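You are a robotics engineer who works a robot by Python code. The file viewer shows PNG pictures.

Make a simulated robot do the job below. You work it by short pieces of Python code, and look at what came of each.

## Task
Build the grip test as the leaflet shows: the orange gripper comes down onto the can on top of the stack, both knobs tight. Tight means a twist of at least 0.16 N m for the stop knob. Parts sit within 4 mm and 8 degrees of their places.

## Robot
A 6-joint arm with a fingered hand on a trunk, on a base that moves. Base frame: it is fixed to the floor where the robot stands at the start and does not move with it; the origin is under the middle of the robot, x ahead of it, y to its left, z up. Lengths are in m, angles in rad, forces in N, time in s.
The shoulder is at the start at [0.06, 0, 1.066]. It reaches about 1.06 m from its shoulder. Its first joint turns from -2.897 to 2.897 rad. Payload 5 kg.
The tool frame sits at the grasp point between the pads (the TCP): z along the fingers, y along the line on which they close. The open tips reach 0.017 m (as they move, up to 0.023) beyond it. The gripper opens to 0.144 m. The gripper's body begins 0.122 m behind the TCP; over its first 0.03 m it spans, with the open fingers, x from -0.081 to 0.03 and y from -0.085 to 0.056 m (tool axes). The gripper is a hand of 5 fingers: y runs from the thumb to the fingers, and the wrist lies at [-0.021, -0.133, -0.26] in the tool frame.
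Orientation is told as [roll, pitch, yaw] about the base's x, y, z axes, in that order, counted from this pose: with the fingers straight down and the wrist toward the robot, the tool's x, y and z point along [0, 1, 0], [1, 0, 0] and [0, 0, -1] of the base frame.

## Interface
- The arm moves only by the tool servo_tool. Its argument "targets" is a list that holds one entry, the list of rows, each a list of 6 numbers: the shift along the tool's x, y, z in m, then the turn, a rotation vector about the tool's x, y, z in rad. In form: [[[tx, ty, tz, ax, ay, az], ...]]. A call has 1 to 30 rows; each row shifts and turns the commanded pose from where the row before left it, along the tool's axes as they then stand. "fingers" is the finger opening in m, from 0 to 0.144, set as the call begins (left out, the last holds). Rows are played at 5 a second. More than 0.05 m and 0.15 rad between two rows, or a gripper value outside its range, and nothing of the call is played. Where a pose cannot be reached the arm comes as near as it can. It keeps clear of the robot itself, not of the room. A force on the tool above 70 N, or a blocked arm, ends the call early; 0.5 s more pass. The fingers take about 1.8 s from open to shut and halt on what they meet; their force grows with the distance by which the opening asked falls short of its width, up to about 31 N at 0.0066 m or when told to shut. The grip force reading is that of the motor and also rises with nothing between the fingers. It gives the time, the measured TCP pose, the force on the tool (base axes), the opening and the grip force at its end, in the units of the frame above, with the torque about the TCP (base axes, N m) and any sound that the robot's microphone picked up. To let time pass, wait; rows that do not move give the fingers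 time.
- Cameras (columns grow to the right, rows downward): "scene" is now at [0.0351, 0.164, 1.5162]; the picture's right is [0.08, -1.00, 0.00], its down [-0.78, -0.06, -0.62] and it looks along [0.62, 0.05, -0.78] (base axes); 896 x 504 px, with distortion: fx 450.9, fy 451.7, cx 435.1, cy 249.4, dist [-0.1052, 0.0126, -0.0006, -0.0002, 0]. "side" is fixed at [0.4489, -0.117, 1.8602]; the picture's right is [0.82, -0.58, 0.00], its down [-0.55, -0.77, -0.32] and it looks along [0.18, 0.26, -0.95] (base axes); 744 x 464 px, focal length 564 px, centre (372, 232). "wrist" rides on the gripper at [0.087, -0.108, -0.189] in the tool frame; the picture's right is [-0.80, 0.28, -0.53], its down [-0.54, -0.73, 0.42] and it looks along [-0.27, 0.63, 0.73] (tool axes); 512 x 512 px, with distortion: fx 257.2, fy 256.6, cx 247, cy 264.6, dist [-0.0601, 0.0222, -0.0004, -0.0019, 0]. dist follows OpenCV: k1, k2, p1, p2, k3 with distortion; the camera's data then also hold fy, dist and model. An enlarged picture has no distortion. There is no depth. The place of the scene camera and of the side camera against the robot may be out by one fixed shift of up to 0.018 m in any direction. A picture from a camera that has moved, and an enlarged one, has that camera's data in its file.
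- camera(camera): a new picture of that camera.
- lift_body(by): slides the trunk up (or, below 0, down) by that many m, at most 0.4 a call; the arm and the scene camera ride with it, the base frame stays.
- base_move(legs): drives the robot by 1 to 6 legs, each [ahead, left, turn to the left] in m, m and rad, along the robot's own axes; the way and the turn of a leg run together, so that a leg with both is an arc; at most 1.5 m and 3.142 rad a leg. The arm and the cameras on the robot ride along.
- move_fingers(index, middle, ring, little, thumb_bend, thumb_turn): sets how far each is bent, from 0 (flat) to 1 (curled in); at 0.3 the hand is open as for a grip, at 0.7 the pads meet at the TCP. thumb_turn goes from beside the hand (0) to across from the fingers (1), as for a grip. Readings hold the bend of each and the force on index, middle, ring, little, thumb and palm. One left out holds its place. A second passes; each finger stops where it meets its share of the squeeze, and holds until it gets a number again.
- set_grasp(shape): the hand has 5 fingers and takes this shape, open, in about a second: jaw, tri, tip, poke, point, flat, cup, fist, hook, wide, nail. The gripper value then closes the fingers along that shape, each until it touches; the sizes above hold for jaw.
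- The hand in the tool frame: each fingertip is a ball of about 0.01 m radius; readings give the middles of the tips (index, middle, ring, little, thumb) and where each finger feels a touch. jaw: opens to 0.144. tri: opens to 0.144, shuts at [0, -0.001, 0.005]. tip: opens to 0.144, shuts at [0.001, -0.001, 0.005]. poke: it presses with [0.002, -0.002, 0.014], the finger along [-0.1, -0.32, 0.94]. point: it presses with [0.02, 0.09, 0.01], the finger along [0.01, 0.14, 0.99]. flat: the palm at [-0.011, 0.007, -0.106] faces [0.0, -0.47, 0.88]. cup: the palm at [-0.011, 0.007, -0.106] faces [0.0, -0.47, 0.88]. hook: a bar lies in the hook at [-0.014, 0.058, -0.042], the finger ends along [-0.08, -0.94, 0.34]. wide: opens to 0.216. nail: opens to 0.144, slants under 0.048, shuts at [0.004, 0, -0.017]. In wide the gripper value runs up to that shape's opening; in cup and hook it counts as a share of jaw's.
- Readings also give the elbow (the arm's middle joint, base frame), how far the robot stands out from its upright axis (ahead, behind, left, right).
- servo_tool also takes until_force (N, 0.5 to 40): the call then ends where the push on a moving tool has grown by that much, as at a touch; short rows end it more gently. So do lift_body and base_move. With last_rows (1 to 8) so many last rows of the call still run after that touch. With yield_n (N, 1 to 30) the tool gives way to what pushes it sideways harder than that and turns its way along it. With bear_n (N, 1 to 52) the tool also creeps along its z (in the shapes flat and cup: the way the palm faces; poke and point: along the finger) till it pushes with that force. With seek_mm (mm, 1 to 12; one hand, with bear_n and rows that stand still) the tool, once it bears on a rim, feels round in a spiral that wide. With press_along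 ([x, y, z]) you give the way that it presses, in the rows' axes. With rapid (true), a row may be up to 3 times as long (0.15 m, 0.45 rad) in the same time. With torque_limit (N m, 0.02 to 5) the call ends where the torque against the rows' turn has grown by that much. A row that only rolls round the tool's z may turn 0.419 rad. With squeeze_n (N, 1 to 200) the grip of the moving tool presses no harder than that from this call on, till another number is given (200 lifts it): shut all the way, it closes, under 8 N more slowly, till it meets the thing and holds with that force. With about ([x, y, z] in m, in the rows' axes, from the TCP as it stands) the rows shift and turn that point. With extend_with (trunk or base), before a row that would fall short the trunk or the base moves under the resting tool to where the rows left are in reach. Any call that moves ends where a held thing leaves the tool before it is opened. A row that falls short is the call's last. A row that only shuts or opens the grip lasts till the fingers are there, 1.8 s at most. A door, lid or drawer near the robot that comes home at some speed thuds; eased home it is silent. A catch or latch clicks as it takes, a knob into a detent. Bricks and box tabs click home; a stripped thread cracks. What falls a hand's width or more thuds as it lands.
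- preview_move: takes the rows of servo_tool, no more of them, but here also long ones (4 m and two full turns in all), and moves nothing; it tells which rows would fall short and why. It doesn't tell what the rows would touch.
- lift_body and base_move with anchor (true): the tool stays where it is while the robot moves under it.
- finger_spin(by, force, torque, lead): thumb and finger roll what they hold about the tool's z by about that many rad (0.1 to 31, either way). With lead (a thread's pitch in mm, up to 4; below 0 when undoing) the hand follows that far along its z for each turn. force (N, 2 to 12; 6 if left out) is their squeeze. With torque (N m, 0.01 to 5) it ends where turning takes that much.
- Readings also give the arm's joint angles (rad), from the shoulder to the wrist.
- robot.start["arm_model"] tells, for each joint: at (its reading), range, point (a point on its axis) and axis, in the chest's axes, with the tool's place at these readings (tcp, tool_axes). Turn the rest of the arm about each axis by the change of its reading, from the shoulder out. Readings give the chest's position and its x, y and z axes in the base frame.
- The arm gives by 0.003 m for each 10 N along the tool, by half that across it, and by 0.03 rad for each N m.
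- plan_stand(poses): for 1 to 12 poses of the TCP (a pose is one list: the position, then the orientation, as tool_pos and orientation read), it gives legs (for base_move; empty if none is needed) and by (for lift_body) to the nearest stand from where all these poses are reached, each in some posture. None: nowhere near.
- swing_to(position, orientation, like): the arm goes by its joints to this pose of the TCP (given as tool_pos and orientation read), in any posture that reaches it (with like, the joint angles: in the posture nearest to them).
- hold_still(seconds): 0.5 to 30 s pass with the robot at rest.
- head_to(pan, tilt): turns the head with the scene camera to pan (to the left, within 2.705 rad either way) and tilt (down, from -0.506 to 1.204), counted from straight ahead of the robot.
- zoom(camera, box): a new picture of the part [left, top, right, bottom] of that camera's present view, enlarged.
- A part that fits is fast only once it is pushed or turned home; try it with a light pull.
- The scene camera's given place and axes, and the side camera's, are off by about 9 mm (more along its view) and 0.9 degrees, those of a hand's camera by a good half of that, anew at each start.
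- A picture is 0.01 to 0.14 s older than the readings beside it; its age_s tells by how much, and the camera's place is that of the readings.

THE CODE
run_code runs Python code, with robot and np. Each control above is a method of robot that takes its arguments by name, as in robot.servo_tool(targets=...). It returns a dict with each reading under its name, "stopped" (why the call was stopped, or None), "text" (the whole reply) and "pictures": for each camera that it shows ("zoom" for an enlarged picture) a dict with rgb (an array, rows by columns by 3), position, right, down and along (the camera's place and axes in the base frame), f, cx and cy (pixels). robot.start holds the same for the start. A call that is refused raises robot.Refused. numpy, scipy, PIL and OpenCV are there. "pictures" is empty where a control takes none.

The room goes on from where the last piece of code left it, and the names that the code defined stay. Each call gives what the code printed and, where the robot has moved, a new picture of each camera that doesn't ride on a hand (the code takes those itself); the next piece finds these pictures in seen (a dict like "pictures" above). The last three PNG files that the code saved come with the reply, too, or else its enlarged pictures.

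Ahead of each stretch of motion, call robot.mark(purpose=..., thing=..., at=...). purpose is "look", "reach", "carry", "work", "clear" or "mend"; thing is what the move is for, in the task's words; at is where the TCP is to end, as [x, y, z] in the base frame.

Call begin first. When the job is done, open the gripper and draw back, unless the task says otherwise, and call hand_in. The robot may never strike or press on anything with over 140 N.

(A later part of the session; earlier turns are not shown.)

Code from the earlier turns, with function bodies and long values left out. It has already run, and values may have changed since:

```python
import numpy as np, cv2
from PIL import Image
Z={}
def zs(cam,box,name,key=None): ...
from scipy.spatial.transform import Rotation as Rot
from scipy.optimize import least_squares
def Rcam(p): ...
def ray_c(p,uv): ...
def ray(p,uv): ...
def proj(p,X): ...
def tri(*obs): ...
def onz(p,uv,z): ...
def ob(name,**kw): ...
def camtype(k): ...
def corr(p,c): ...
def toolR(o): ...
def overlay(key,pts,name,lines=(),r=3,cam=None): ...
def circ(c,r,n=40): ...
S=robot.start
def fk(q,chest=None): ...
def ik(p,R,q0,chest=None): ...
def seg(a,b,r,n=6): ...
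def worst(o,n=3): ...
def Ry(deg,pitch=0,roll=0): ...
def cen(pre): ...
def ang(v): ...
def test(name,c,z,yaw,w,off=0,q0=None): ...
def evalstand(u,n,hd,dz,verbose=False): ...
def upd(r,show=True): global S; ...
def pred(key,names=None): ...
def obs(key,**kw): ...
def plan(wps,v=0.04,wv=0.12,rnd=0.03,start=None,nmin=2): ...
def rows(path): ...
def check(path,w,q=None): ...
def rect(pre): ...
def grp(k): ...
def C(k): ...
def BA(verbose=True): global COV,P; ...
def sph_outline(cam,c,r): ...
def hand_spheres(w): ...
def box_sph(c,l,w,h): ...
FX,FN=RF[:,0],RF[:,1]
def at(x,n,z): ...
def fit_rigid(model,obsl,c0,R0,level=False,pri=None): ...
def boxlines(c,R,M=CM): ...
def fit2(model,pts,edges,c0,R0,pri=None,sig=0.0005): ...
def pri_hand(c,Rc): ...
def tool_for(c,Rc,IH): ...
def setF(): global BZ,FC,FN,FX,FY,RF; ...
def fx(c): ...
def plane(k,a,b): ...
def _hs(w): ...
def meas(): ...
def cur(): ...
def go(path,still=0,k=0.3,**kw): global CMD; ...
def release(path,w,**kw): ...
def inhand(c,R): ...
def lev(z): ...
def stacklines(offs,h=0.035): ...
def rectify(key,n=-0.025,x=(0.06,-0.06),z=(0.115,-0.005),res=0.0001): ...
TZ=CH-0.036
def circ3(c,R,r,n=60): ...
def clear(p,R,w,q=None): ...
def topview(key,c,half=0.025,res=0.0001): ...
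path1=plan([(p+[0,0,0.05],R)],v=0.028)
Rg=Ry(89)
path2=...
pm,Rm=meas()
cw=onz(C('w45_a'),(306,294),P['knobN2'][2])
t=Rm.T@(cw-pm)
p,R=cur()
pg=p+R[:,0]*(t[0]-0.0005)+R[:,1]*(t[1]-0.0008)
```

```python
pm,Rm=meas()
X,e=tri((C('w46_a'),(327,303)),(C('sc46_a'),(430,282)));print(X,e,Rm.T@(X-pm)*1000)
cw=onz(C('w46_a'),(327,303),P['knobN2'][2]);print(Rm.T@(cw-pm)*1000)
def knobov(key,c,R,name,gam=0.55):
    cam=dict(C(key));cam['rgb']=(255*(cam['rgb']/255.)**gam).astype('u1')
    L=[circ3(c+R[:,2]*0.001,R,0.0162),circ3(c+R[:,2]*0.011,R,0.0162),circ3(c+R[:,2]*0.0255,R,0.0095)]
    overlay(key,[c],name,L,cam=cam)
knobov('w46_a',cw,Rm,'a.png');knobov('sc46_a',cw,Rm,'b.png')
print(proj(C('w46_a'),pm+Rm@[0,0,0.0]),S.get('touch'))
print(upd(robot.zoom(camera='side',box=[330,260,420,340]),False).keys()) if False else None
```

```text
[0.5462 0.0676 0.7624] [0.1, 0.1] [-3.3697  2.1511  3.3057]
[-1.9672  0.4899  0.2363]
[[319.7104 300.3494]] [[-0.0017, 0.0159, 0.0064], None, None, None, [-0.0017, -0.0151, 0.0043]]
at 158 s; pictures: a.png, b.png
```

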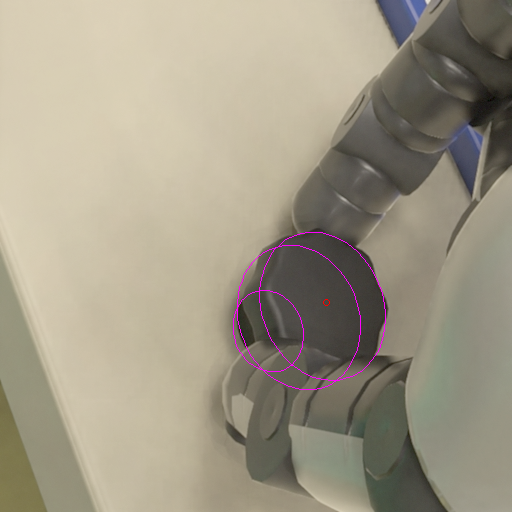

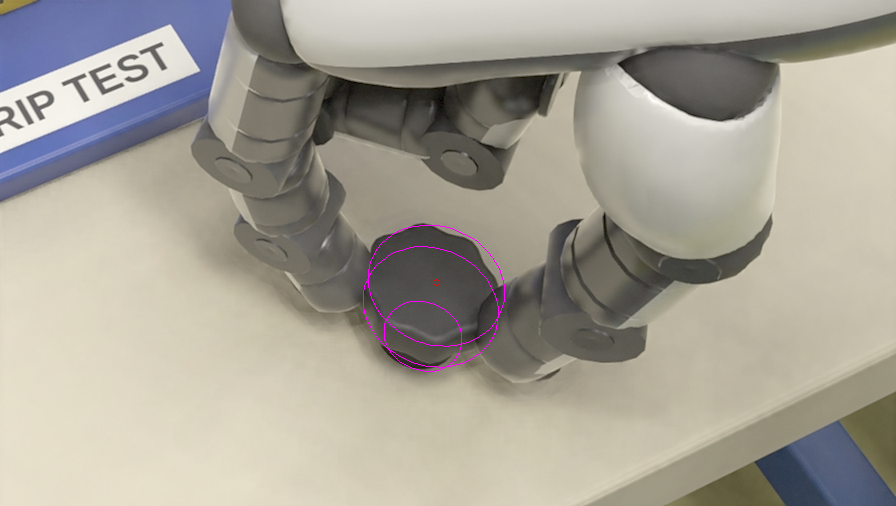

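```python
KH=P['knobN2'][2]-TZ;print(KH)
IH=(np.array([-0.002,0.0004,0.0002]),np.eye(3))
HELD=[np.array([0,0,0.006,0.016]),np.array([0,0,0.016,0.01])]
p,R=cur()
pt,Rt=tool_for(P['postR']+[0,0,KH+0.007],R,IH)
path=plan([(p+[0,0,0.12],R),(np.r_[p[:2],1.03]+FN*0.015-FX*0.012,R),(pt+[0,0,0.022]-FN*0.04,R),(pt+[0,0,0.012],Rt),(pt,Rt)],v=0.034,rnd=0.03)
check(path,0.03);print([worst(clear(a,b,0.03),1)[0] for a,b in path])
robot.mark(purpose='carry',thing='first knob',at=(pt-[0,0,0.008]).tolist())
go(path);print(S['fingertips'],S.get('touch'))
zs('wrist',[160,245,300,385],'a.png','w47_a');pred('w47_a',['postR','shR','pin2','bFR','bNR'])
zs('scene',[465,110,555,200],'b.png','sc47_a');pred('sc47_a',['postR','shR','pin2'])
zs('side',[360,165,430,220],'c.png','sd47');pred('sd47',['postR','shR','pin2'])
```

```text
0.025621288634189776
rows 15 clear [('held-postR', 1), ('thumb-postR', 20), ('fing-postR', 20), ('fing-can', 31)] ikerr 0.0 minbend 1.1 maxdq 0.13 qend [-0.3   0.19  0.    1.28  0.07  1.77 -1.8 ]
[('fing-stack', 35), ('fing-stack', 37), ('fing-can', 40), ('fing-can', 40), ('fing-can', 40), ('palm-can', 40), ('fing-can', 46), ('fing-can', 52), ('fing-can', 60), ('fing-can', 61), ('fing-can', 48), ('fing-postR', 43), ('fing-postR', 30), ('held-postR', 20), ('held-postR', 7), ('held-postR', 1)]
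{'t': 162.3, 'stopped': None, 'tool_pos': [0.6719, 0.1453, 1.0493], 'orientation': [0.0, -0.002, 1.559], 'ft_force': [-0.4, 0.0, 0.7], 'ft_torque': [0.01, -0.01, 0.0], 'width': 0.0272, 'gripper_force': 12.0, 'finger forces': [9.4, 0.0, 0.0, 0.1, 9.7, 0.1], 'joint angles': [-0.298, 0.182, 0.0, 1.286, 0.065, 1.77, -1.808], 'chest position': [0.1468, -0.1375, 0.8896]}
pos err mm [-1.4  1.1 -0.3] rot err deg [ 0.11 -0.05  0.36]
[[0.0016, 0.0225, 0.0052], [-0.0124, -0.0043, -0.0837], [-0.0356, -0.0069, -0.0922], [-0.0513, -0.0069, -0.1003], [-0.0006, -0.0225, 0.0043]] [[-0.001, 0.0161, 0.0055], None, None, None, [-0.0012, -0.0153, 0.0051]]
w47_a {'postR': (257, 327), 'shR': (236, 337), 'pin2': (129, 40), 'bFR': (115, 445)}
sc47_a {'postR': (426, 269), 'shR': (420, 314), 'pin2': (65, 392)}
sd47 {'postR': (357, 269), 'shR': (355, 293)}
at 162 s; pictures: scene, side, a.png, b.png, c.png
```

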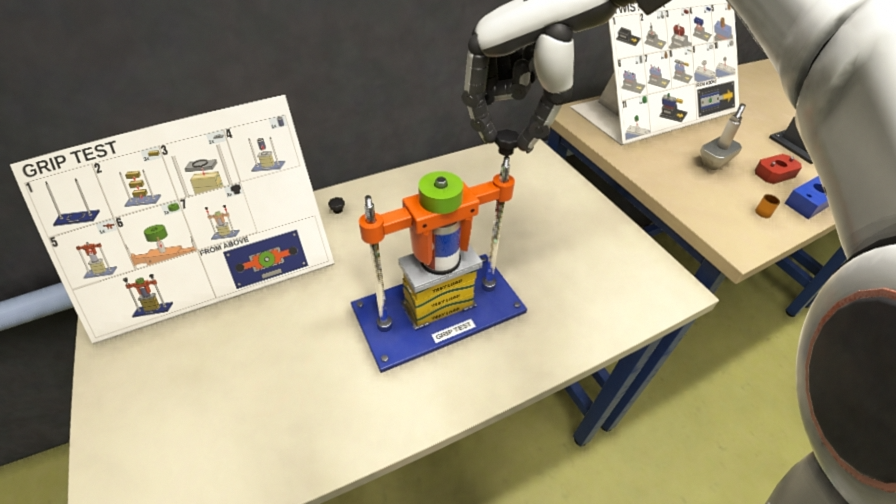

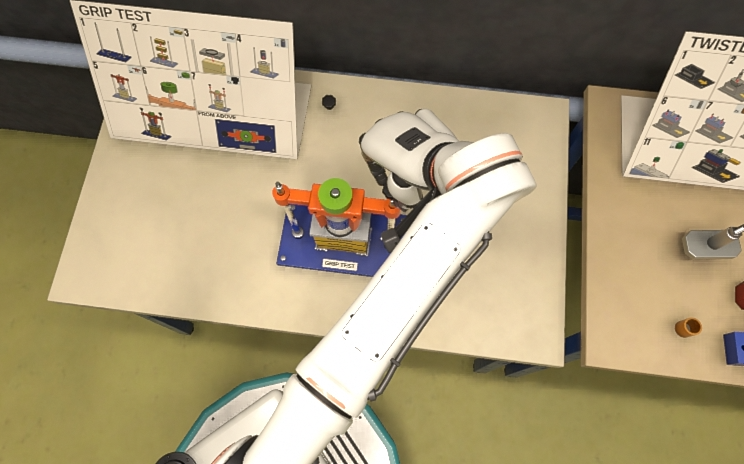

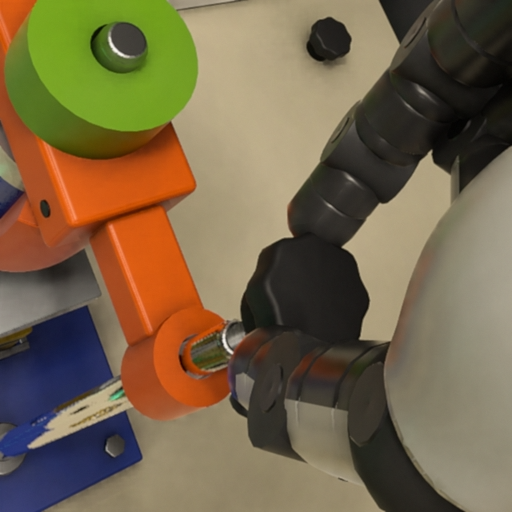

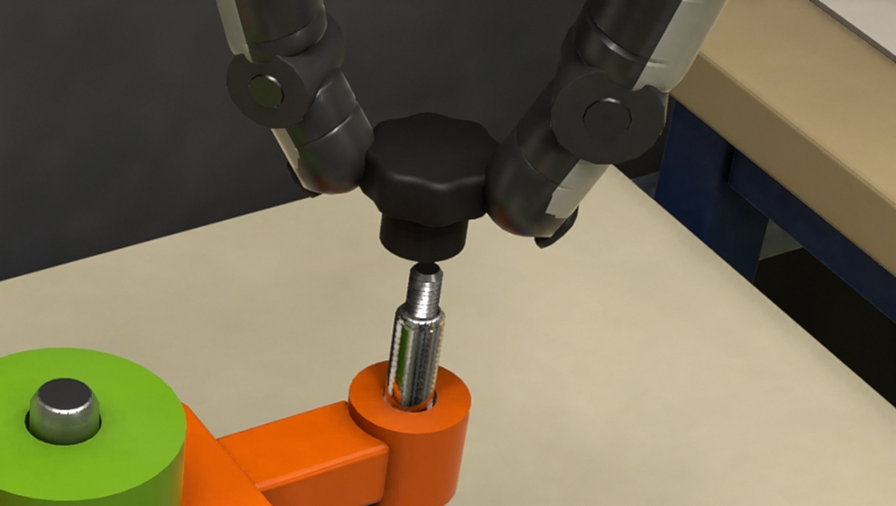

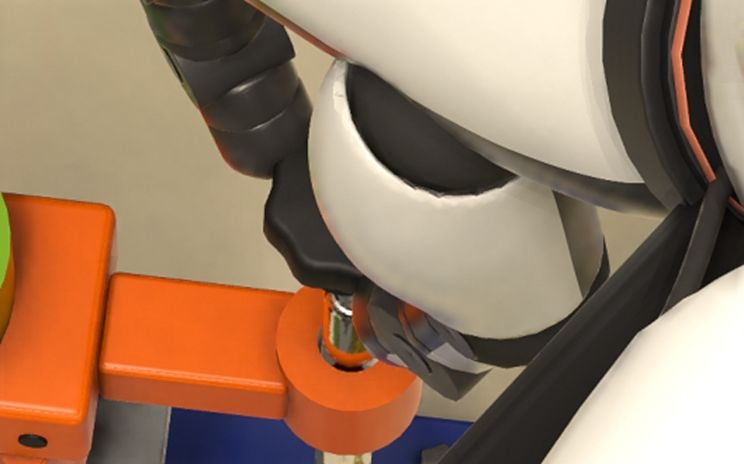

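```python
obs('w47_a',pin2=(127,38),bFR=(114,444),knobF=(331,37),shR=(234,336))
obs('sc47_a',postR=(426,269),shR=(421,314),pin2=(64,392))
BA([]);setF()
X,e=tri((C('w47_a'),(317,299)),(C('sc47_a'),(432,147)));print(X-P['postR'],e)
pm,Rm=meas();print('in hand',Rm.T@(X-pm)*1000)
knobov('w47_a',X,Rm,'a.png');knobov('sc47_a',X,Rm,'b.png');knobov('sd47',X,Rm,'c.png')
```

```text
cost 115.51188730512037 n 356
{'scene': array([ 0.0063, -0.0033, -0.0014, -0.0061,  0.0062, -0.0013]), 'side': array([ 0.0023, -0.0048, -0.0012, -0.0007, -0.0038,  0.003 ]), 'wrist': array([ 0.0011, -0.0032, -0.0064,  0.0104,  0.0016,  0.0012])}
wrist sd [0.0007 0.0007 0.0008 0.0012 0.0012 0.0013]
big [('cR4', 'sd_right', np.float64(2.8)), ('cM4', 'w0_right', np.float64(2.9)), ('cM3', 'sc1_right', np.float64(2.6)), ('cR4', 'sc4_cM', np.float64(3.1))]
FC [0.6056 0.2087 1.0169] 47.29345128013384 0.753975535867845
[0.0018 0.002  0.0301] [1.3, 1.3]
in hand [-5.0204  1.2528  2.2756]
at 162 s; pictures: a.png, b.png, c.png
```

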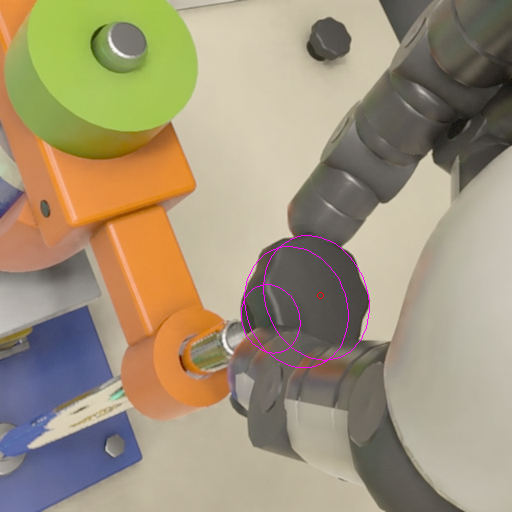

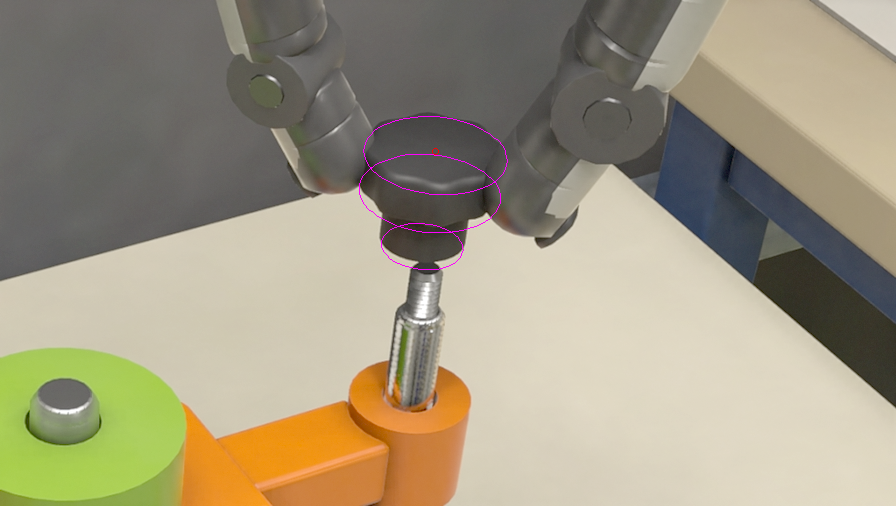

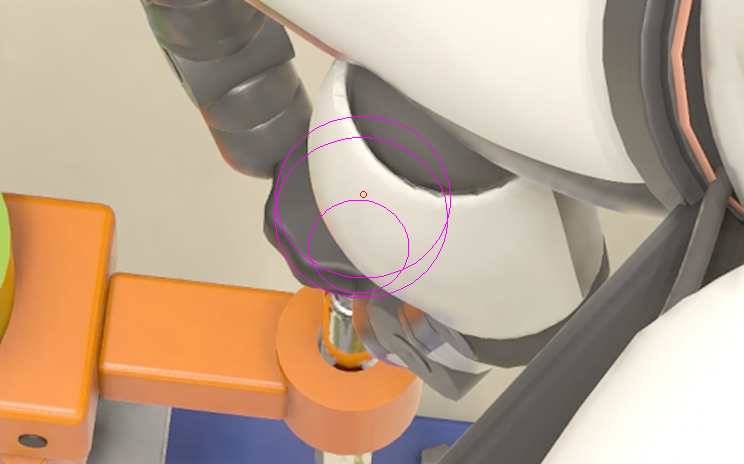

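```python
def bright(key,name,gam=0.5):
    Image.fromarray((255*(Z[key]['rgb']/255.)**gam).astype('u1')).save(name)
zs('scene',[485,122,530,172],'a.png','sc47_b');bright('sc47_b','a.png')
zs('wrist',[215,297,270,352],'b.png','w47_b');bright('w47_b','b.png')
zs('side',[372,178,412,208],'c.png','sd47_b');bright('sd47_b','c.png')
for k in ('sc47_b','w47_b','sd47_b'): print(Z[k]['f']);pred(k,['postR','shR'])
```

```text
4456.6
sc47_b {'postR': (437, 358), 'shR': (426, 440)}
2359.4
w47_b {'postR': (138, 353), 'shR': (84, 380)}
8721.7
sd47_b {'postR': (391, 292), 'shR': (387, 337)}
at 162 s; pictures: a.png, b.png, c.png
```

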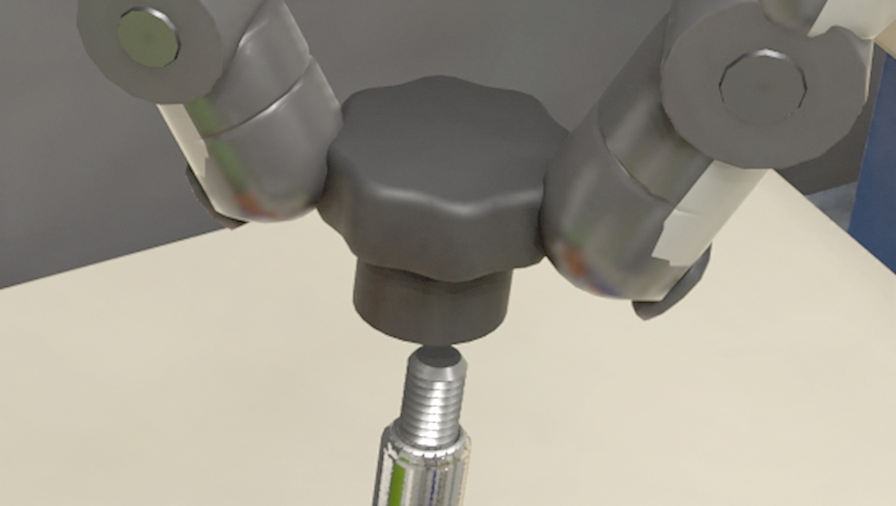

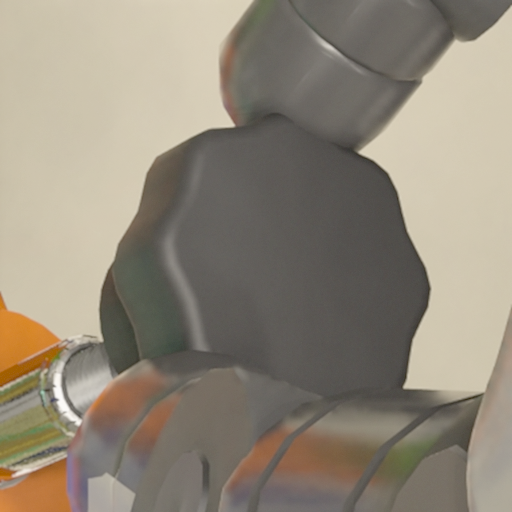

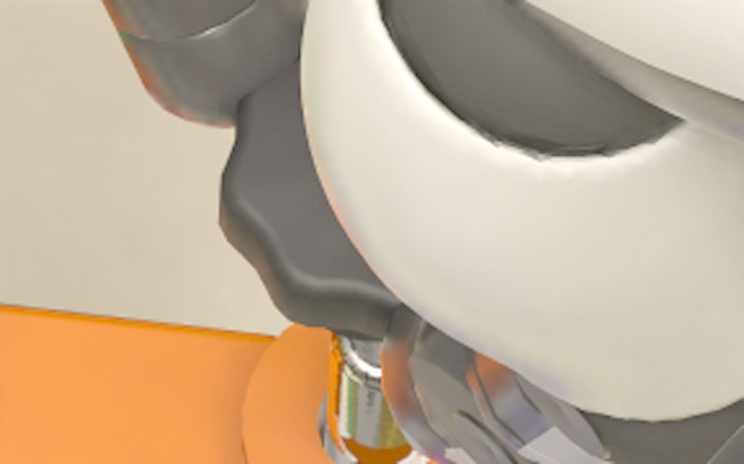

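```python
def knob_sdf(X,sh):
    r0,a,h,rh,H=sh;rho=0.0012
    r=np.hypot(X[...,0],X[...,1]);th=np.arctan2(X[...,1],X[...,0]);z=X[...,2]
    def box(dr,dz,rho): return np.hypot(np.maximum(dr+rho,0),np.maximum(dz+rho,0))+np.minimum(np.maximum(dr,dz)+rho,0)-rho
    return np.minimum(box(r-r0-a*np.cos(8*th),np.abs(z-h/2)-h/2,rho),box(r-rh,np.abs(z-(H+0.005)/2)-(H-0.005)/2,0.0003))
def sil_res(c,R,sh,O,D):
    t0=((c+R[:,2]*0.01-O)*D).sum(1);t=t0[:,None]+np.linspace(-0.028,0.028,281)[None]
    X=(O[:,None]+D[:,None]*t[...,None]-c)@R
    return knob_sdf(X,sh).min(1)
def rays(sil):
    L=[ray(C(k),uv) for k,v in sil.items() for uv in v];return np.array([l[0] for l in L]),np.array([l[1] for l in L])
SH=np.array([0.0155,0.0008,0.011,0.0097,0.0255])
def fit_knob(sil,c0,R0,free=False,tiltsig=0.2):
    O,D=rays(sil);best=None
    for th in np.arange(0,45,15):
        R1=R0@Rot.from_euler('z',th,degrees=True).as_matrix()
        def f(x):
            R=R1@Rot.from_rotvec(x[3:6]*0.05).as_matrix();sh=SH+x[6:]*0.001
            return np.r_[sil_res(c0+x[:3]*0.001,R,sh,O,D)/0.0003,x[6:]/(np.array([.3,.2,1,.5,.8]) if free else 0.02),x[3:5]*0.05/tiltsig]
        s=least_squares(f,np.zeros(11),diff_step=None,loss='soft_l1',jac='3-point',x_scale=1.0)
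        if best is None or s.cost<best[0].cost: best=(s,R1)
    s,R1=best;x=s.x;sd=np.sqrt(np.diag(np.linalg.inv(s.jac.T@s.jac)))
    print('cost',round(s.cost,1),'n',len(O),'sd',sd[:3].round(2),np.degrees(sd[3:6]*0.05).round(1),'shape',(SH*1000+x[6:]).round(2))
    return c0+x[:3]*0.001,R1@Rot.from_rotvec(x[3:6]*0.05).as_matrix(),SH+x[6:]*0.001
sil={'sc47_b':[(343,103),(356,91),(385,86),(408,82),(430,76),(447,76),(470,83),(500,89),(528,93),(545,108),(565,128),(320,211),(335,229),(350,247),(357,265),(355,285),(354,305),(365,322),(390,336),(420,343),(445,344),(475,340),(498,328),(506,312),(510,285),(520,268),(540,261)],
'w47_b':[(210,130),(232,126),(190,139),(158,156),(146,185),(135,218),(116,248),(107,272),(100,305),(103,338),(365,157),(388,175),(400,205),(410,240),(426,272),(430,290),(421,320),(411,350),(405,383),(275,115)],
'sd47_b':[(235,135),(226,165),(219,200),(221,222),(235,246),(255,270),(272,300),(290,321),(320,328),(350,336),(375,339)]}
ck,Rk,sh=fit_knob(sil,P['postR']+[0,0.002,0.032],Rm,free=True)
print('top',(ck-P['postR'])*1000,'bottom',(ck+Rk[:,2]*sh[4]-P['postR'])*1000,'axis',Rk[:,2],'tilt',np.degrees(np.arccos(-Rk[2,2])))
print('in hand',Rm.T@(ck-pm)*1000,Rm.T@Rk[:,2])
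O,D=rays(sil);print((sil_res(ck,Rk,sh,O,D)*1000).round(1))
```

```text
cost 19.9 n 58 sd [0.22 0.19 0.28] [0.7 0.9 1.1] shape [16.01  0.73 10.61  9.79 23.91]
top [ 0.4671  1.8687 32.0631] bottom [-0.8916  1.8788  8.1918] axis [-0.0568  0.0004 -0.9984] tilt 3.257759041934576
in hand [-3.6831  1.111   0.3254] [ 0.0568 -0.0022  0.9984]
[ 0.  -0.   0.   0.1  0.1  0.1 -0.1  0.1  0.2 -0.4 -0.2 -0.4  0.2 -0.   0.1 -0.   0.   0.1  0.1 -0.  -0.1 -0.   0.1  0.1 -0.   0.1 -0.3 -0.2 -0.1
 -0.2 -0.2 -0.7 -0.5 -0.3 -0.3 -0.3 -0.1 -0.3 -0.2 -0.1 -0.1  0.   0.1  0.   0.2  0.1 -0.5  0.6  0.6  0.7  0.4  0.3  0.6  0.6  0.5  0.   0.1 -0. ]
at 162 s; pictures: none, as the robot has not moved
```

```python
SH=np.array([0.0159,0.00073,0.0107,0.0098,0.0243])
p,R=cur();b=ck+Rk[:,2]*sh[4]
ax=np.cross(Rk[:,2],[0,0,-1.]);dR=Rot.from_rotvec(ax*0.6).as_matrix()
def pose_b(bt): return bt+dR@(p-b),dR@R
path=plan([pose_b(P['postR']+[0,0,0.004]),pose_b(P['postR']-[0,0,0.006])],v=0.0025,rnd=0.001)
go(path,until_force=2);print('bottom vs stud top mm',(S['tool_pos'][2]-pose_b(P['postR'])[0][2])*1000,S['fingertips'],S.get('touch'))
zs('scene',[485,127,530,177],'a.png','sc48_b');bright('sc48_b','a.png')
zs('wrist',[215,297,270,352],'b.png','w48_b');bright('w48_b','b.png')
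zs('side',[372,180,412,210],'c.png','sd48_b');bright('sd48_b','c.png')
for k in ('sc48_b','w48_b','sd48_b'): pred(k,['postR','shR'])
```

```text
{'t': 164.4, 'stopped': None, 'tool_pos': [0.6727, 0.1422, 1.0356], 'orientation': [-0.032, 0.003, 1.558], 'ft_force': [0.4, -0.2, -0.8], 'ft_torque': [0.0, 0.01, 0.01], 'width': 0.0273, 'gripper_force': 11.4, 'finger forces': [10.1, 0.0, 0.1, 0.0, 10.1, 0.1], 'joint angles': [-0.3, 0.147, 0.0, 1.361, 0.093, 1.689, -1.813], 'chest position': [0.1468, -0.1375, 0.8896]}
pos err mm [-0.3 -0.4  0.3] rot err deg [-0.22  0.09  0.2 ]
bottom vs stud top mm -5.678332046808787 [[0.0016, 0.0225, 0.0052], [-0.0113, -0.0025, -0.0842], [-0.0366, -0.0054, -0.0938], [-0.0513, -0.0069, -0.1003], [-0.0006, -0.0225, 0.0043]] [[-0.0007, 0.0154, 0.0059], None, None, None, [-0.0016, -0.0137, 0.0051]]
sc48_b {'postR': (438, 308), 'shR': (427, 389)}
w48_b {'postR': (214, 305), 'shR': (152, 332)}
sd48_b {'postR': (391, 261), 'shR': (387, 306)}
at 164 s; pictures: scene, side, a.png, b.png, c.png
```

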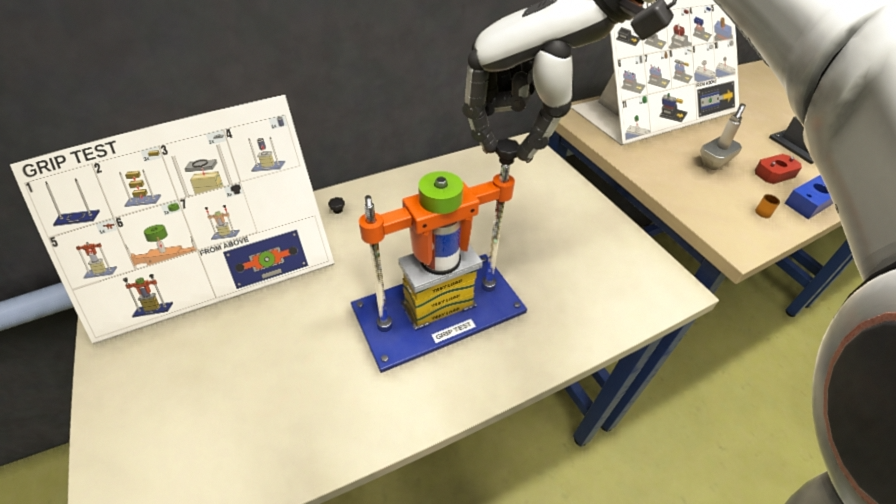

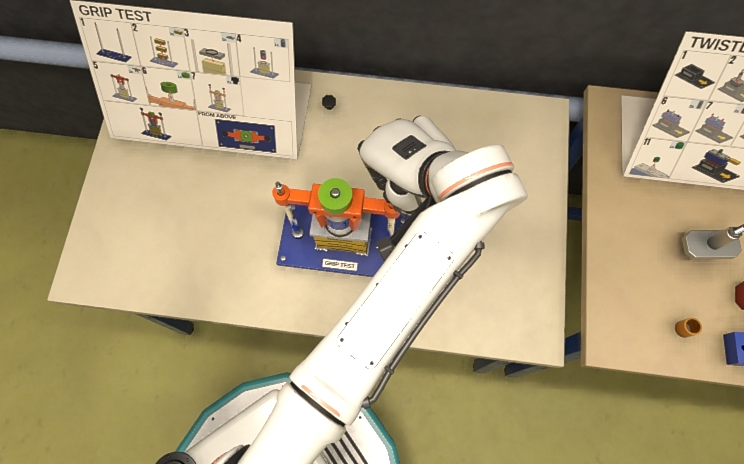

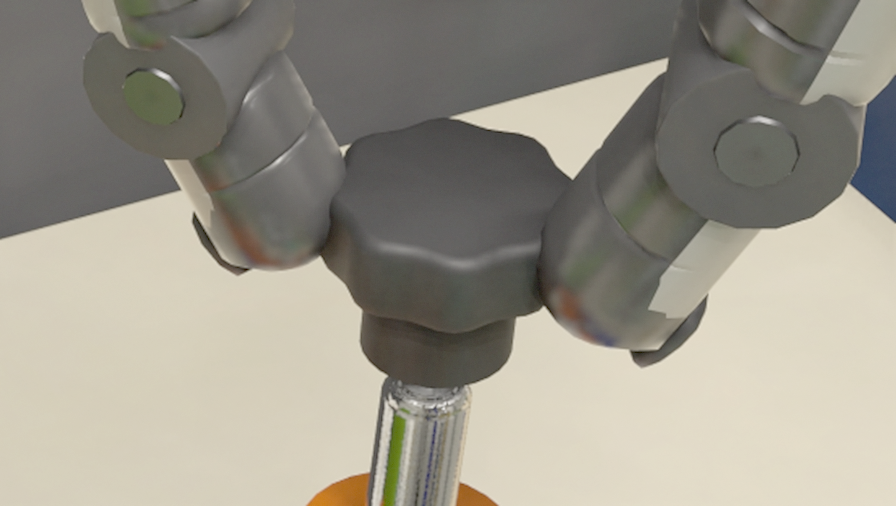

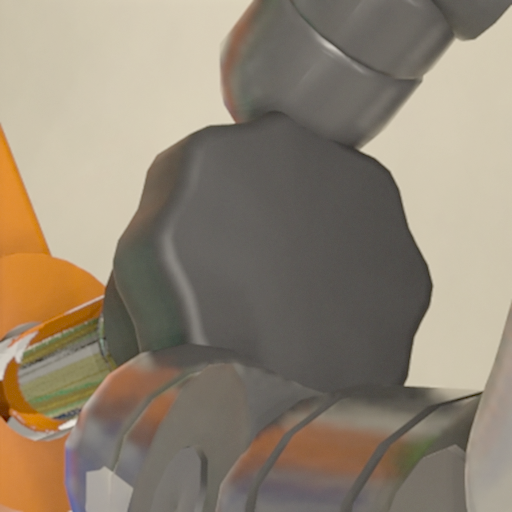

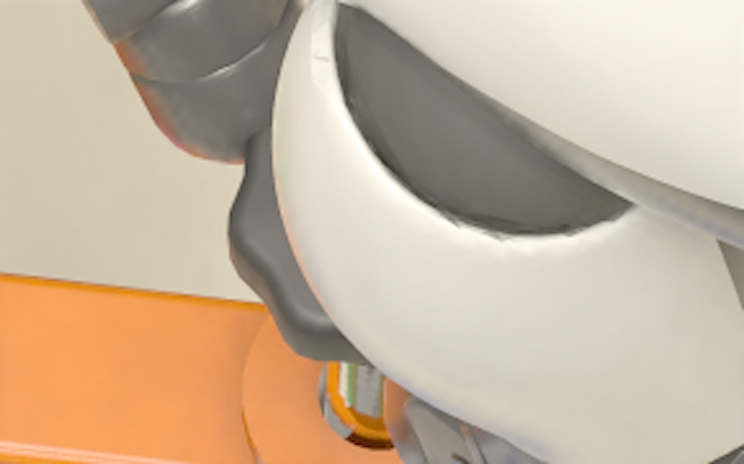

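```python
p,R=cur();z0=S['tool_pos'][2]
path=[(p-[0,0,0.0012*i],R) for i in range(8)]
go(path,until_force=2);print('went',(S['tool_pos'][2]-z0)*1000,S['fingertips'],S.get('touch'))
zs('scene',[485,127,530,177],'a.png','sc49_b');bright('sc49_b','a.png')
zs('wrist',[215,297,270,352],'b.png','w49_b');bright('w49_b','b.png')
```

```text
{'t': 165.4, 'stopped': "stopped in row 3: the force on the tool changed by as much as was asked; the commanded pose now lies on the row's line, as far along as the tool got", 'tool_pos': [0.6722, 0.1431, 1.0347], 'orientation': [-0.031, 0.002, 1.558], 'ft_force': [0.0, 1.0, 0.2], 'ft_torque': [0.07, -0.02, 0.02], 'width': 0.0272, 'gripper_force': 12.0, 'finger forces': [10.7, 0.1, 0.1, 0.0, 9.9, 0.1], 'joint angles': [-0.298, 0.148, 0.0, 1.365, 0.096, 1.688, -1.815], 'chest position': [0.1468, -0.1375, 0.8896]}
pos err mm [-0.7  0.6  7.7] rot err deg [-0.1   0.12  0.14]
went -0.9000000000001229 [[0.0016, 0.0225, 0.0052], [-0.0113, -0.0025, -0.0842], [-0.0366, -0.0054, -0.0938], [-0.0513, -0.0069, -0.1003], [-0.0006, -0.0225, 0.0043]] [[-0.0006, 0.0157, 0.0064], None, None, None, [-0.0016, -0.0144, 0.0047]]
at 165 s; pictures: scene, side, a.png, b.png
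```

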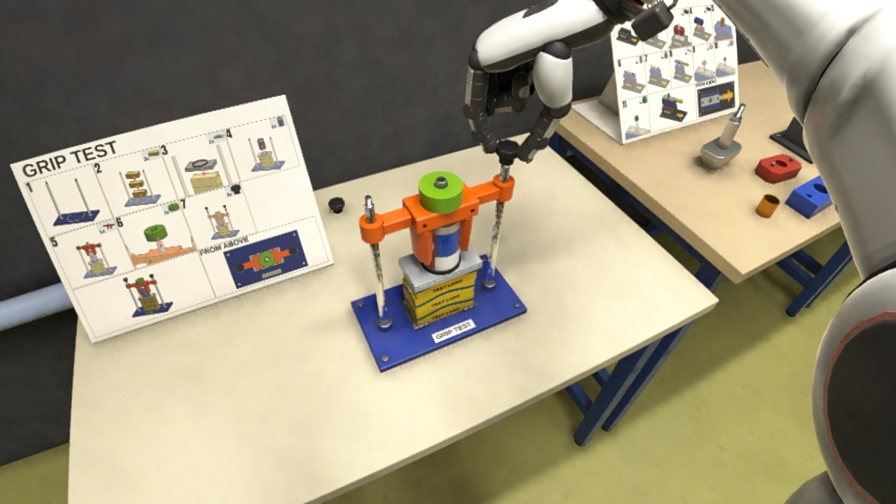

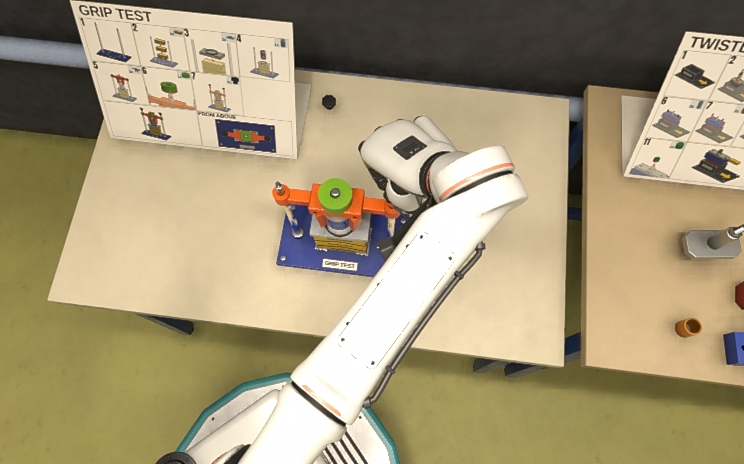

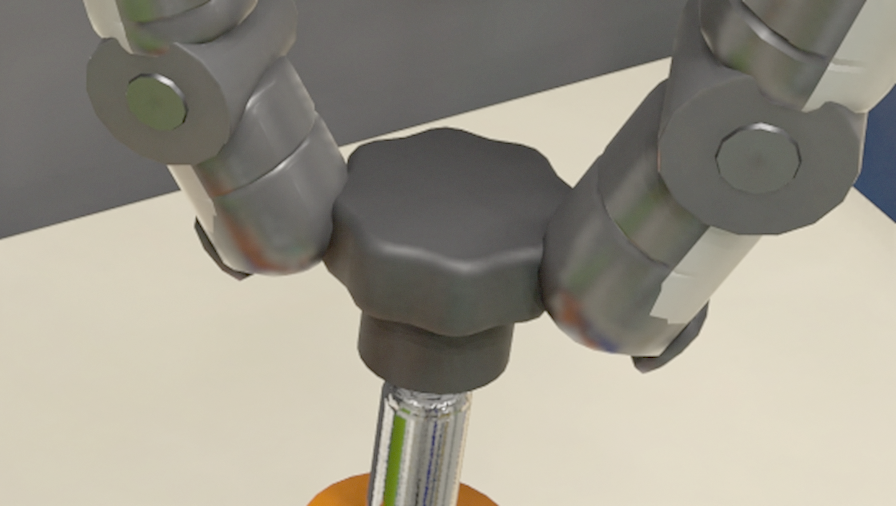

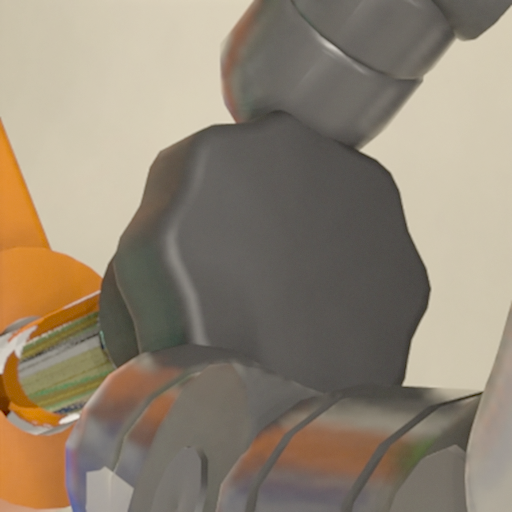

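```python
p,R=cur();Rs=Ry(89)
pn=p+R[:,0]*(-0.0026)+R[:,1]*0.0006;pn[2]=p[2]-0.0005;print(pn,P['postR'])
robot.mark(purpose='work',thing='first knob',at=(pn-[0,0,0.006]).tolist())
go([(p,R),(p,R),((p+pn)/2,Rot.from_rotvec(0.5*Rot.from_matrix(Rs@R.T).as_rotvec()).as_matrix()@R),(pn,Rs)],fingers=0.037)
r=upd(robot.finger_spin(by=6.3,lead=1.25,torque=0.22));print(r['text'])
zs('scene',[485,127,530,177],'a.png','sc50_b');bright('sc50_b','a.png')
zs('wrist',[215,297,270,352],'b.png','w50_b');bright('w50_b','b.png')
```

```text
[0.6748 0.1437 1.0342] [0.6751 0.1445 1.0169]
{'t': 167.3, 'stopped': None, 'tool_pos': [0.6737, 0.1438, 1.034], 'orientation': [-0.004, 0.001, 1.555], 'ft_force': [-0.2, 0.0, 0.4], 'ft_torque': [-0.01, -0.01, 0.02], 'width': 0.0366, 'gripper_force': 0.0, 'finger forces': [0.1, 0.0, 0.0, 0.0, 0.0, 0.1], 'joint angles': [-0.295, 0.173, 0.0, 1.337, 0.089, 1.719, -1.812], 'chest position': [0.1468, -0.1375, 0.8896]}
pos err mm [-1.1  0.1 -0.2] rot err deg [-0.06 -0.23  0.1 ]
{'t': 190.1, 'stopped': None, 'tool_pos': [0.6761, 0.1433, 1.034], 'orientation': [-0.004, 0.001, 1.555], 'ft_force': [0.4, -0.2, -0.5], 'ft_torque': [-0.01, 0.0, -0.03], 'width': 0.0308, 'gripper_force': 0.0, 'finger forces': [0.1, 0.1, 0.0, 0.1, 0.0, 0.0], 'joint angles': [-0.295, 0.173, 0.0, 1.337, 0.089, 1.717, -1.812], 'chest position': [0.1468, -0.1375, 0.8896]}
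t: 190.1
tool_pos: [0.6761, 0.1433, 1.034]
orientation: [-0.004, 0.001, 1.555]
ft_force: [0.4, -0.2, -0.5]
mean force: [-0.26, 1.06, 0.05]
ft_torque: [-0.01, 0.0, -0.03]
width: 0.0308
gripper_force: 0.0
shape: tip
bend: [0.61, 0.95, 0.97, 0.99, 0.64, 1.0]
finger forces: [0.1, 0.1, 0.0, 0.1, 0.0, 0.0]
fingertips: [[0.0092, 0.0258, 0.0056], [-0.0113, -0.0052, -0.0719], [-0.0349, -0.0097, -0.083], [-0.0519, -0.01, -0.0931], [-0.0105, -0.0254, 0.0039]]
joint angles: [-0.295, 0.173, 0.0, 1.337, 0.089, 1.717, -1.812]
elbow: [0.3024, -0.1103, 1.2303]
trunk travel left (down, up): [-0.298, 0.292]
robot x, y, heading: [0.1473, -0.1391, -0.001]
stands out: [0.617, 0.319, 0.345, 0.319]
chest position: [0.1468, -0.1375, 0.8896]
chest axes: [[1.0, 0.0001, -0.0009], [-0.0001, 1.0, -0.001], [0.0009, 0.001, 1.0]]
head pan, tilt: [0.382, 0.798]
fingers rolled: 6.266
strokes: 10
at 190 s; pictures: scene, side, a.png, b.png
```

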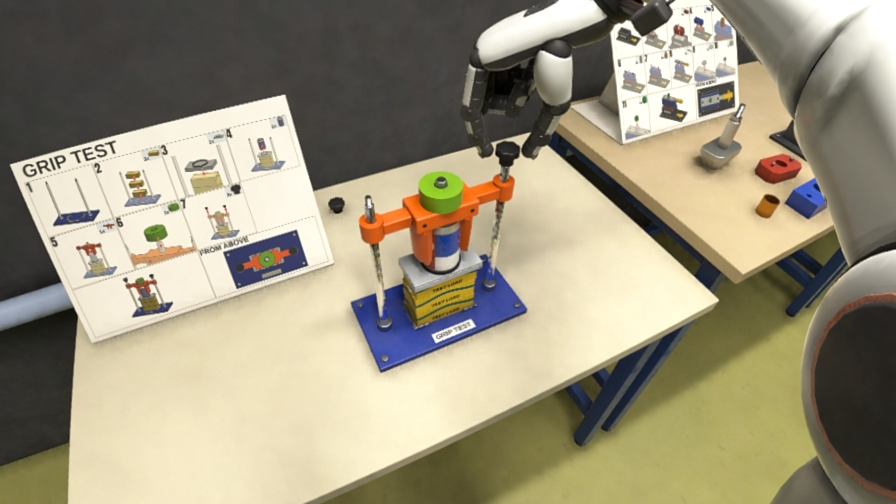

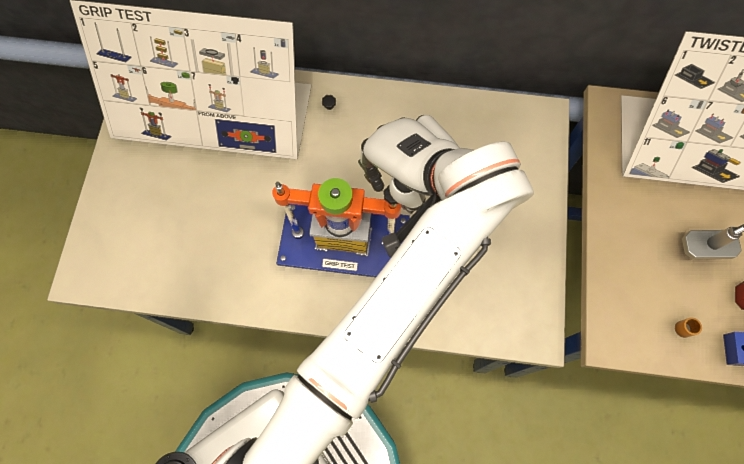

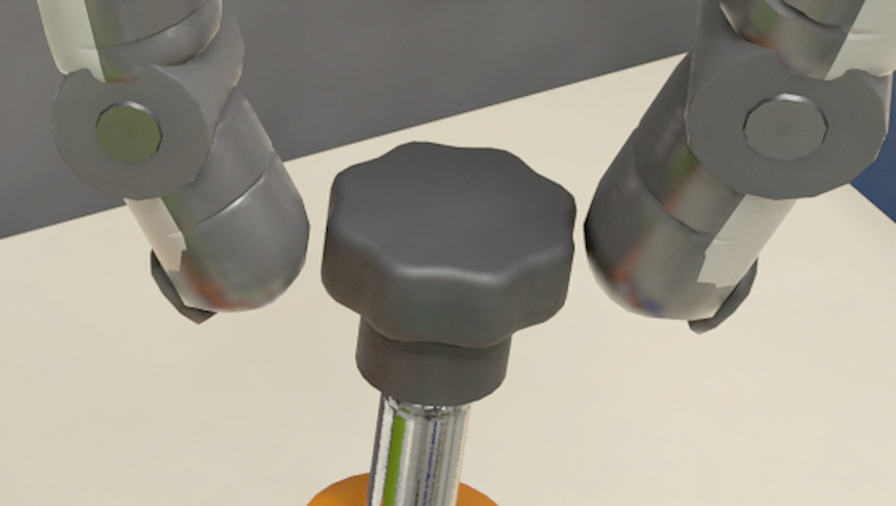

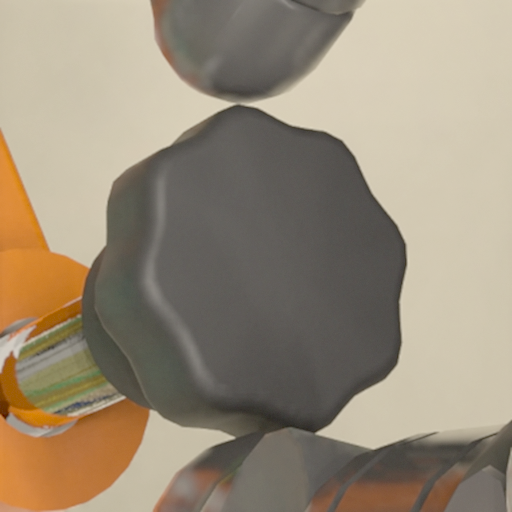

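```python
sil={'sc50_b':[(414,142),(440,144),(470,148),(502,150),(520,160),(545,177),(570,193),(576,208),(574,250),(569,290),(560,309),(535,323),(509,360),(506,378),(490,395),(465,404),(440,405),(405,401),(375,387),(357,362),(359,330),(345,307),(328,290),(321,267),(325,225),(333,182),(345,171),(375,163),(398,149)]}
def height(sil,post):
    O,D=rays(sil);best=None
    for th in (0,15,30):
        f=lambda x: sil_res(post+[x[1]*0.001,x[2]*0.001,x[0]*0.001],Ry(th+x[3]),SH,O,D)/0.0003
        s=least_squares(lambda x:np.r_[f(x),x[1:3]/0.05],[14,0,0,0.],loss='soft_l1')
        if best is None or s.cost<best[0].cost: best=(s,th)
    s,th=best;print('cost',round(s.cost,1),'top above stud',s.x[0].round(2),'angle',((th+s.x[3])%45).round(1),'gap to shoulder',(s.x[0]-SH[4]*1000+12.7).round(2));return s.x[0]*0.001
h=height(sil,P['postR']);print('tip depth below top',(P['postR'][2]+h-(S['tool_pos'][2]-0.005))*1000)
```

```text
cost 12.6 top above stud 15.15 angle 35.5 gap to shoulder 3.55
tip depth below top 3.066360410161728
at 190 s; pictures: none, as the robot has not moved
```

```python
CMD=((meas()[0]+cur()[0])/2,cur()[1])
p,R=cur();go([(p,R),(p-[0,0,0.002],R)])
r=upd(robot.finger_spin(by=21,lead=1.25,torque=0.24));print(r['text'])
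zs('scene',[485,127,530,177],'a.png','sc51_b');bright('sc51_b','a.png')
zs('wrist',[215,297,270,352],'b.png','w51_b');bright('w51_b','b.png')
```

```text
{'t': 190.8, 'stopped': None, 'tool_pos': [0.6742, 0.1446, 1.0311], 'orientation': [-0.004, 0.001, 1.555], 'ft_force': [-0.9, 0.1, -0.4], 'ft_torque': [-0.01, 0.0, 0.0], 'width': 0.0337, 'gripper_force': 0.1, 'finger forces': [0.0, 0.0, 0.1, 0.0, 0.0, 0.1], 'joint angles': [-0.295, 0.173, 0.0, 1.344, 0.093, 1.71, -1.81], 'chest position': [0.1468, -0.1375, 0.8896]}
pos err mm [-1.1  1.1 -1. ] rot err deg [-0.04 -0.16  0.07]
{'t': 264.6, 'stopped': None, 'tool_pos': [0.6922, 0.1523, 1.0298], 'orientation': [0.035, -0.028, -0.712], 'ft_force': [-0.6, 0.6, -0.1], 'ft_torque': [0.03, -0.03, 0.0], 'width': 0.0581, 'gripper_force': 0.0, 'finger forces': [0.0, 0.0, 0.1, 0.0, 0.1, 0.1], 'joint angles': [-0.784, 0.164, 0.0, 1.368, -1.251, 1.845, 0.927], 'chest position': [0.1466, -0.1372, 0.8896]}
t: 264.6
tool_pos: [0.6922, 0.1523, 1.0298]
orientation: [0.035, -0.028, -0.712]
ft_force: [-0.6, 0.6, -0.1]
mean force: [1.29, 1.15, 0.12]
ft_torque: [0.03, -0.03, 0.0]
width: 0.0581
gripper_force: 0.0
shape: tip
bend: [0.54, 0.93, 0.95, 0.96, 0.54, 1.0]
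finger forces: [0.0, 0.0, 0.1, 0.0, 0.1, 0.1]
fingertips: [[0.0002, 0.0393, 0.0043], [-0.0117, -0.0061, -0.0672], [-0.0366, -0.0103, -0.0789], [-0.0518, -0.0124, -0.0872], [-0.0002, -0.0405, 0.0048]]
joint angles: [-0.784, 0.164, 0.0, 1.368, -1.251, 1.845, 0.927]
elbow: [0.2708, -0.069, 1.2319]
trunk travel left (down, up): [-0.298, 0.292]
robot x, y, heading: [0.1473, -0.1391, -0.001]
stands out: [0.608, 0.319, 0.454, 0.319]
chest position: [0.1466, -0.1372, 0.8896]
chest axes: [[1.0, 0.0001, -0.0006], [-0.0001, 1.0, -0.0013], [0.0006, 0.0013, 1.0]]
head pan, tilt: [0.382, 0.798]
fingers rolled: 14.975
strokes: 21
at 265 s; pictures: scene, side, a.png, b.png
```

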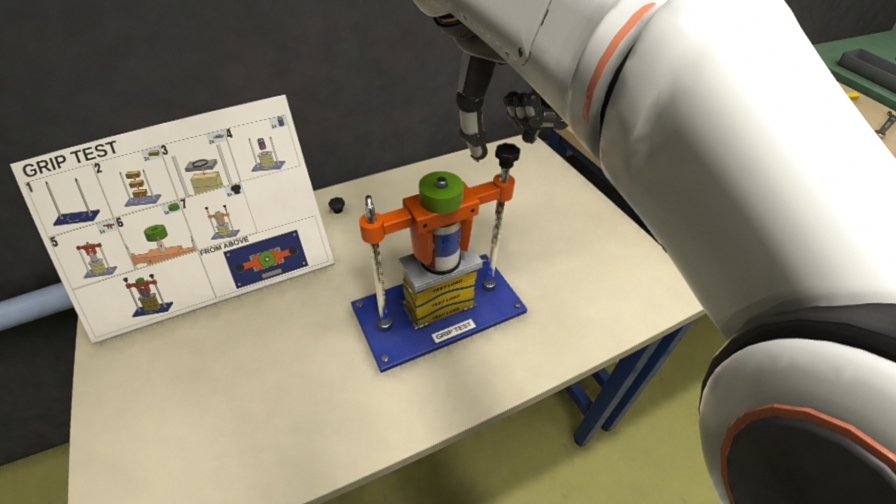

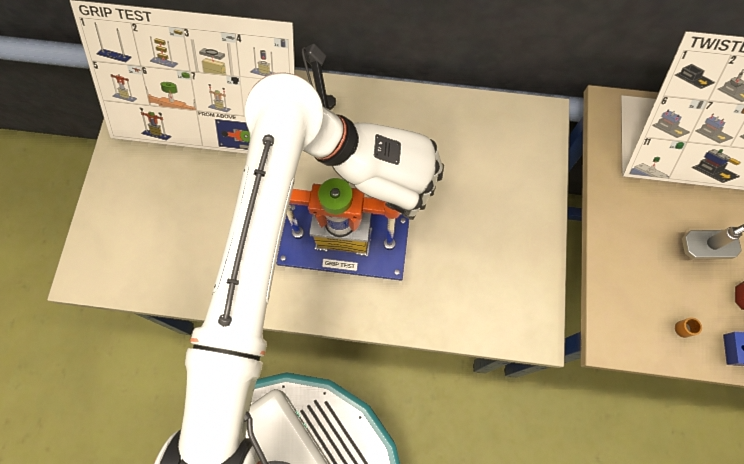

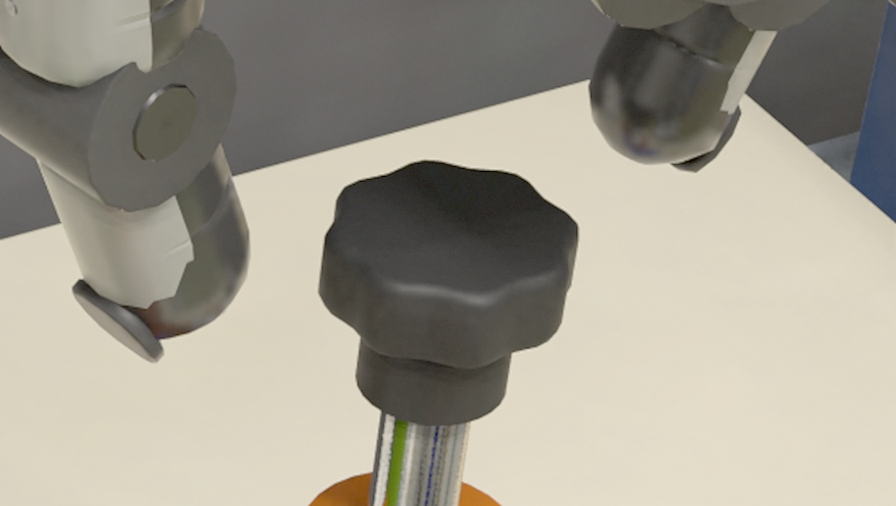

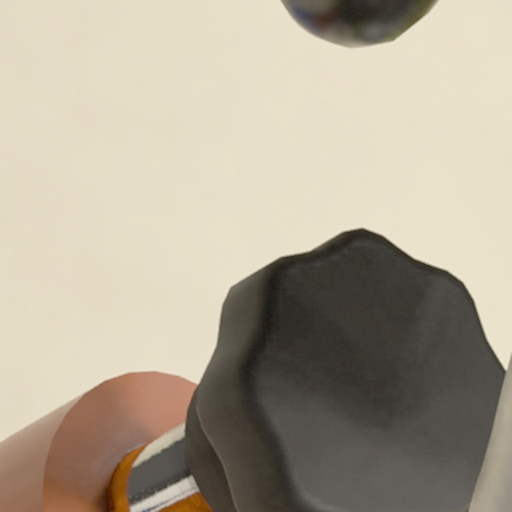

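```python
print({k:v for k,v in r.items() if k not in('text','pictures') and k not in robot.start})
sil={'sc51_b':[(427,161),(455,166),(480,170),(510,173),(527,182),(545,198),(570,213),(578,230),(574,265),(566,300),(559,332),(540,346),(509,370),(505,398),(490,414),(465,423),(440,425),(405,421),(375,407),(356,380),(359,350),(345,322),(326,305),(319,288),(323,245),(335,212),(344,188),(360,181),(385,175),(408,165)]}
h=height(sil,P['postR'])
zs('scene',[340,135,550,380],'a.png','sc51_a');pred('sc51_a',['postL','pin2','bFL','bNL','bNR','dotL2'])
zs('side',[265,170,415,285],'b.png','sd51');pred('sd51',['postL','pin2','bNL','bNR','dotL2'])
```

```text
{'mean force': [1.29, 1.15, 0.12], 'fingers rolled': 14.975, 'strokes': 21}
cost 6.6 top above stud 12.07 angle 28.9 gap to shoulder 0.47
sc51_a {'postL': (291, 128), 'pin2': (440, 93), 'bFL': (274, 347), 'bNL': (324, 458), 'bNR': (595, 348), 'dotL2': (407, 187)}
sd51 {'postL': (121, 54), 'pin2': (353, 87), 'bNL': (142, 354), 'bNR': (602, 411), 'dotL2': (272, 171)}
at 265 s; pictures: a.png, b.png
```

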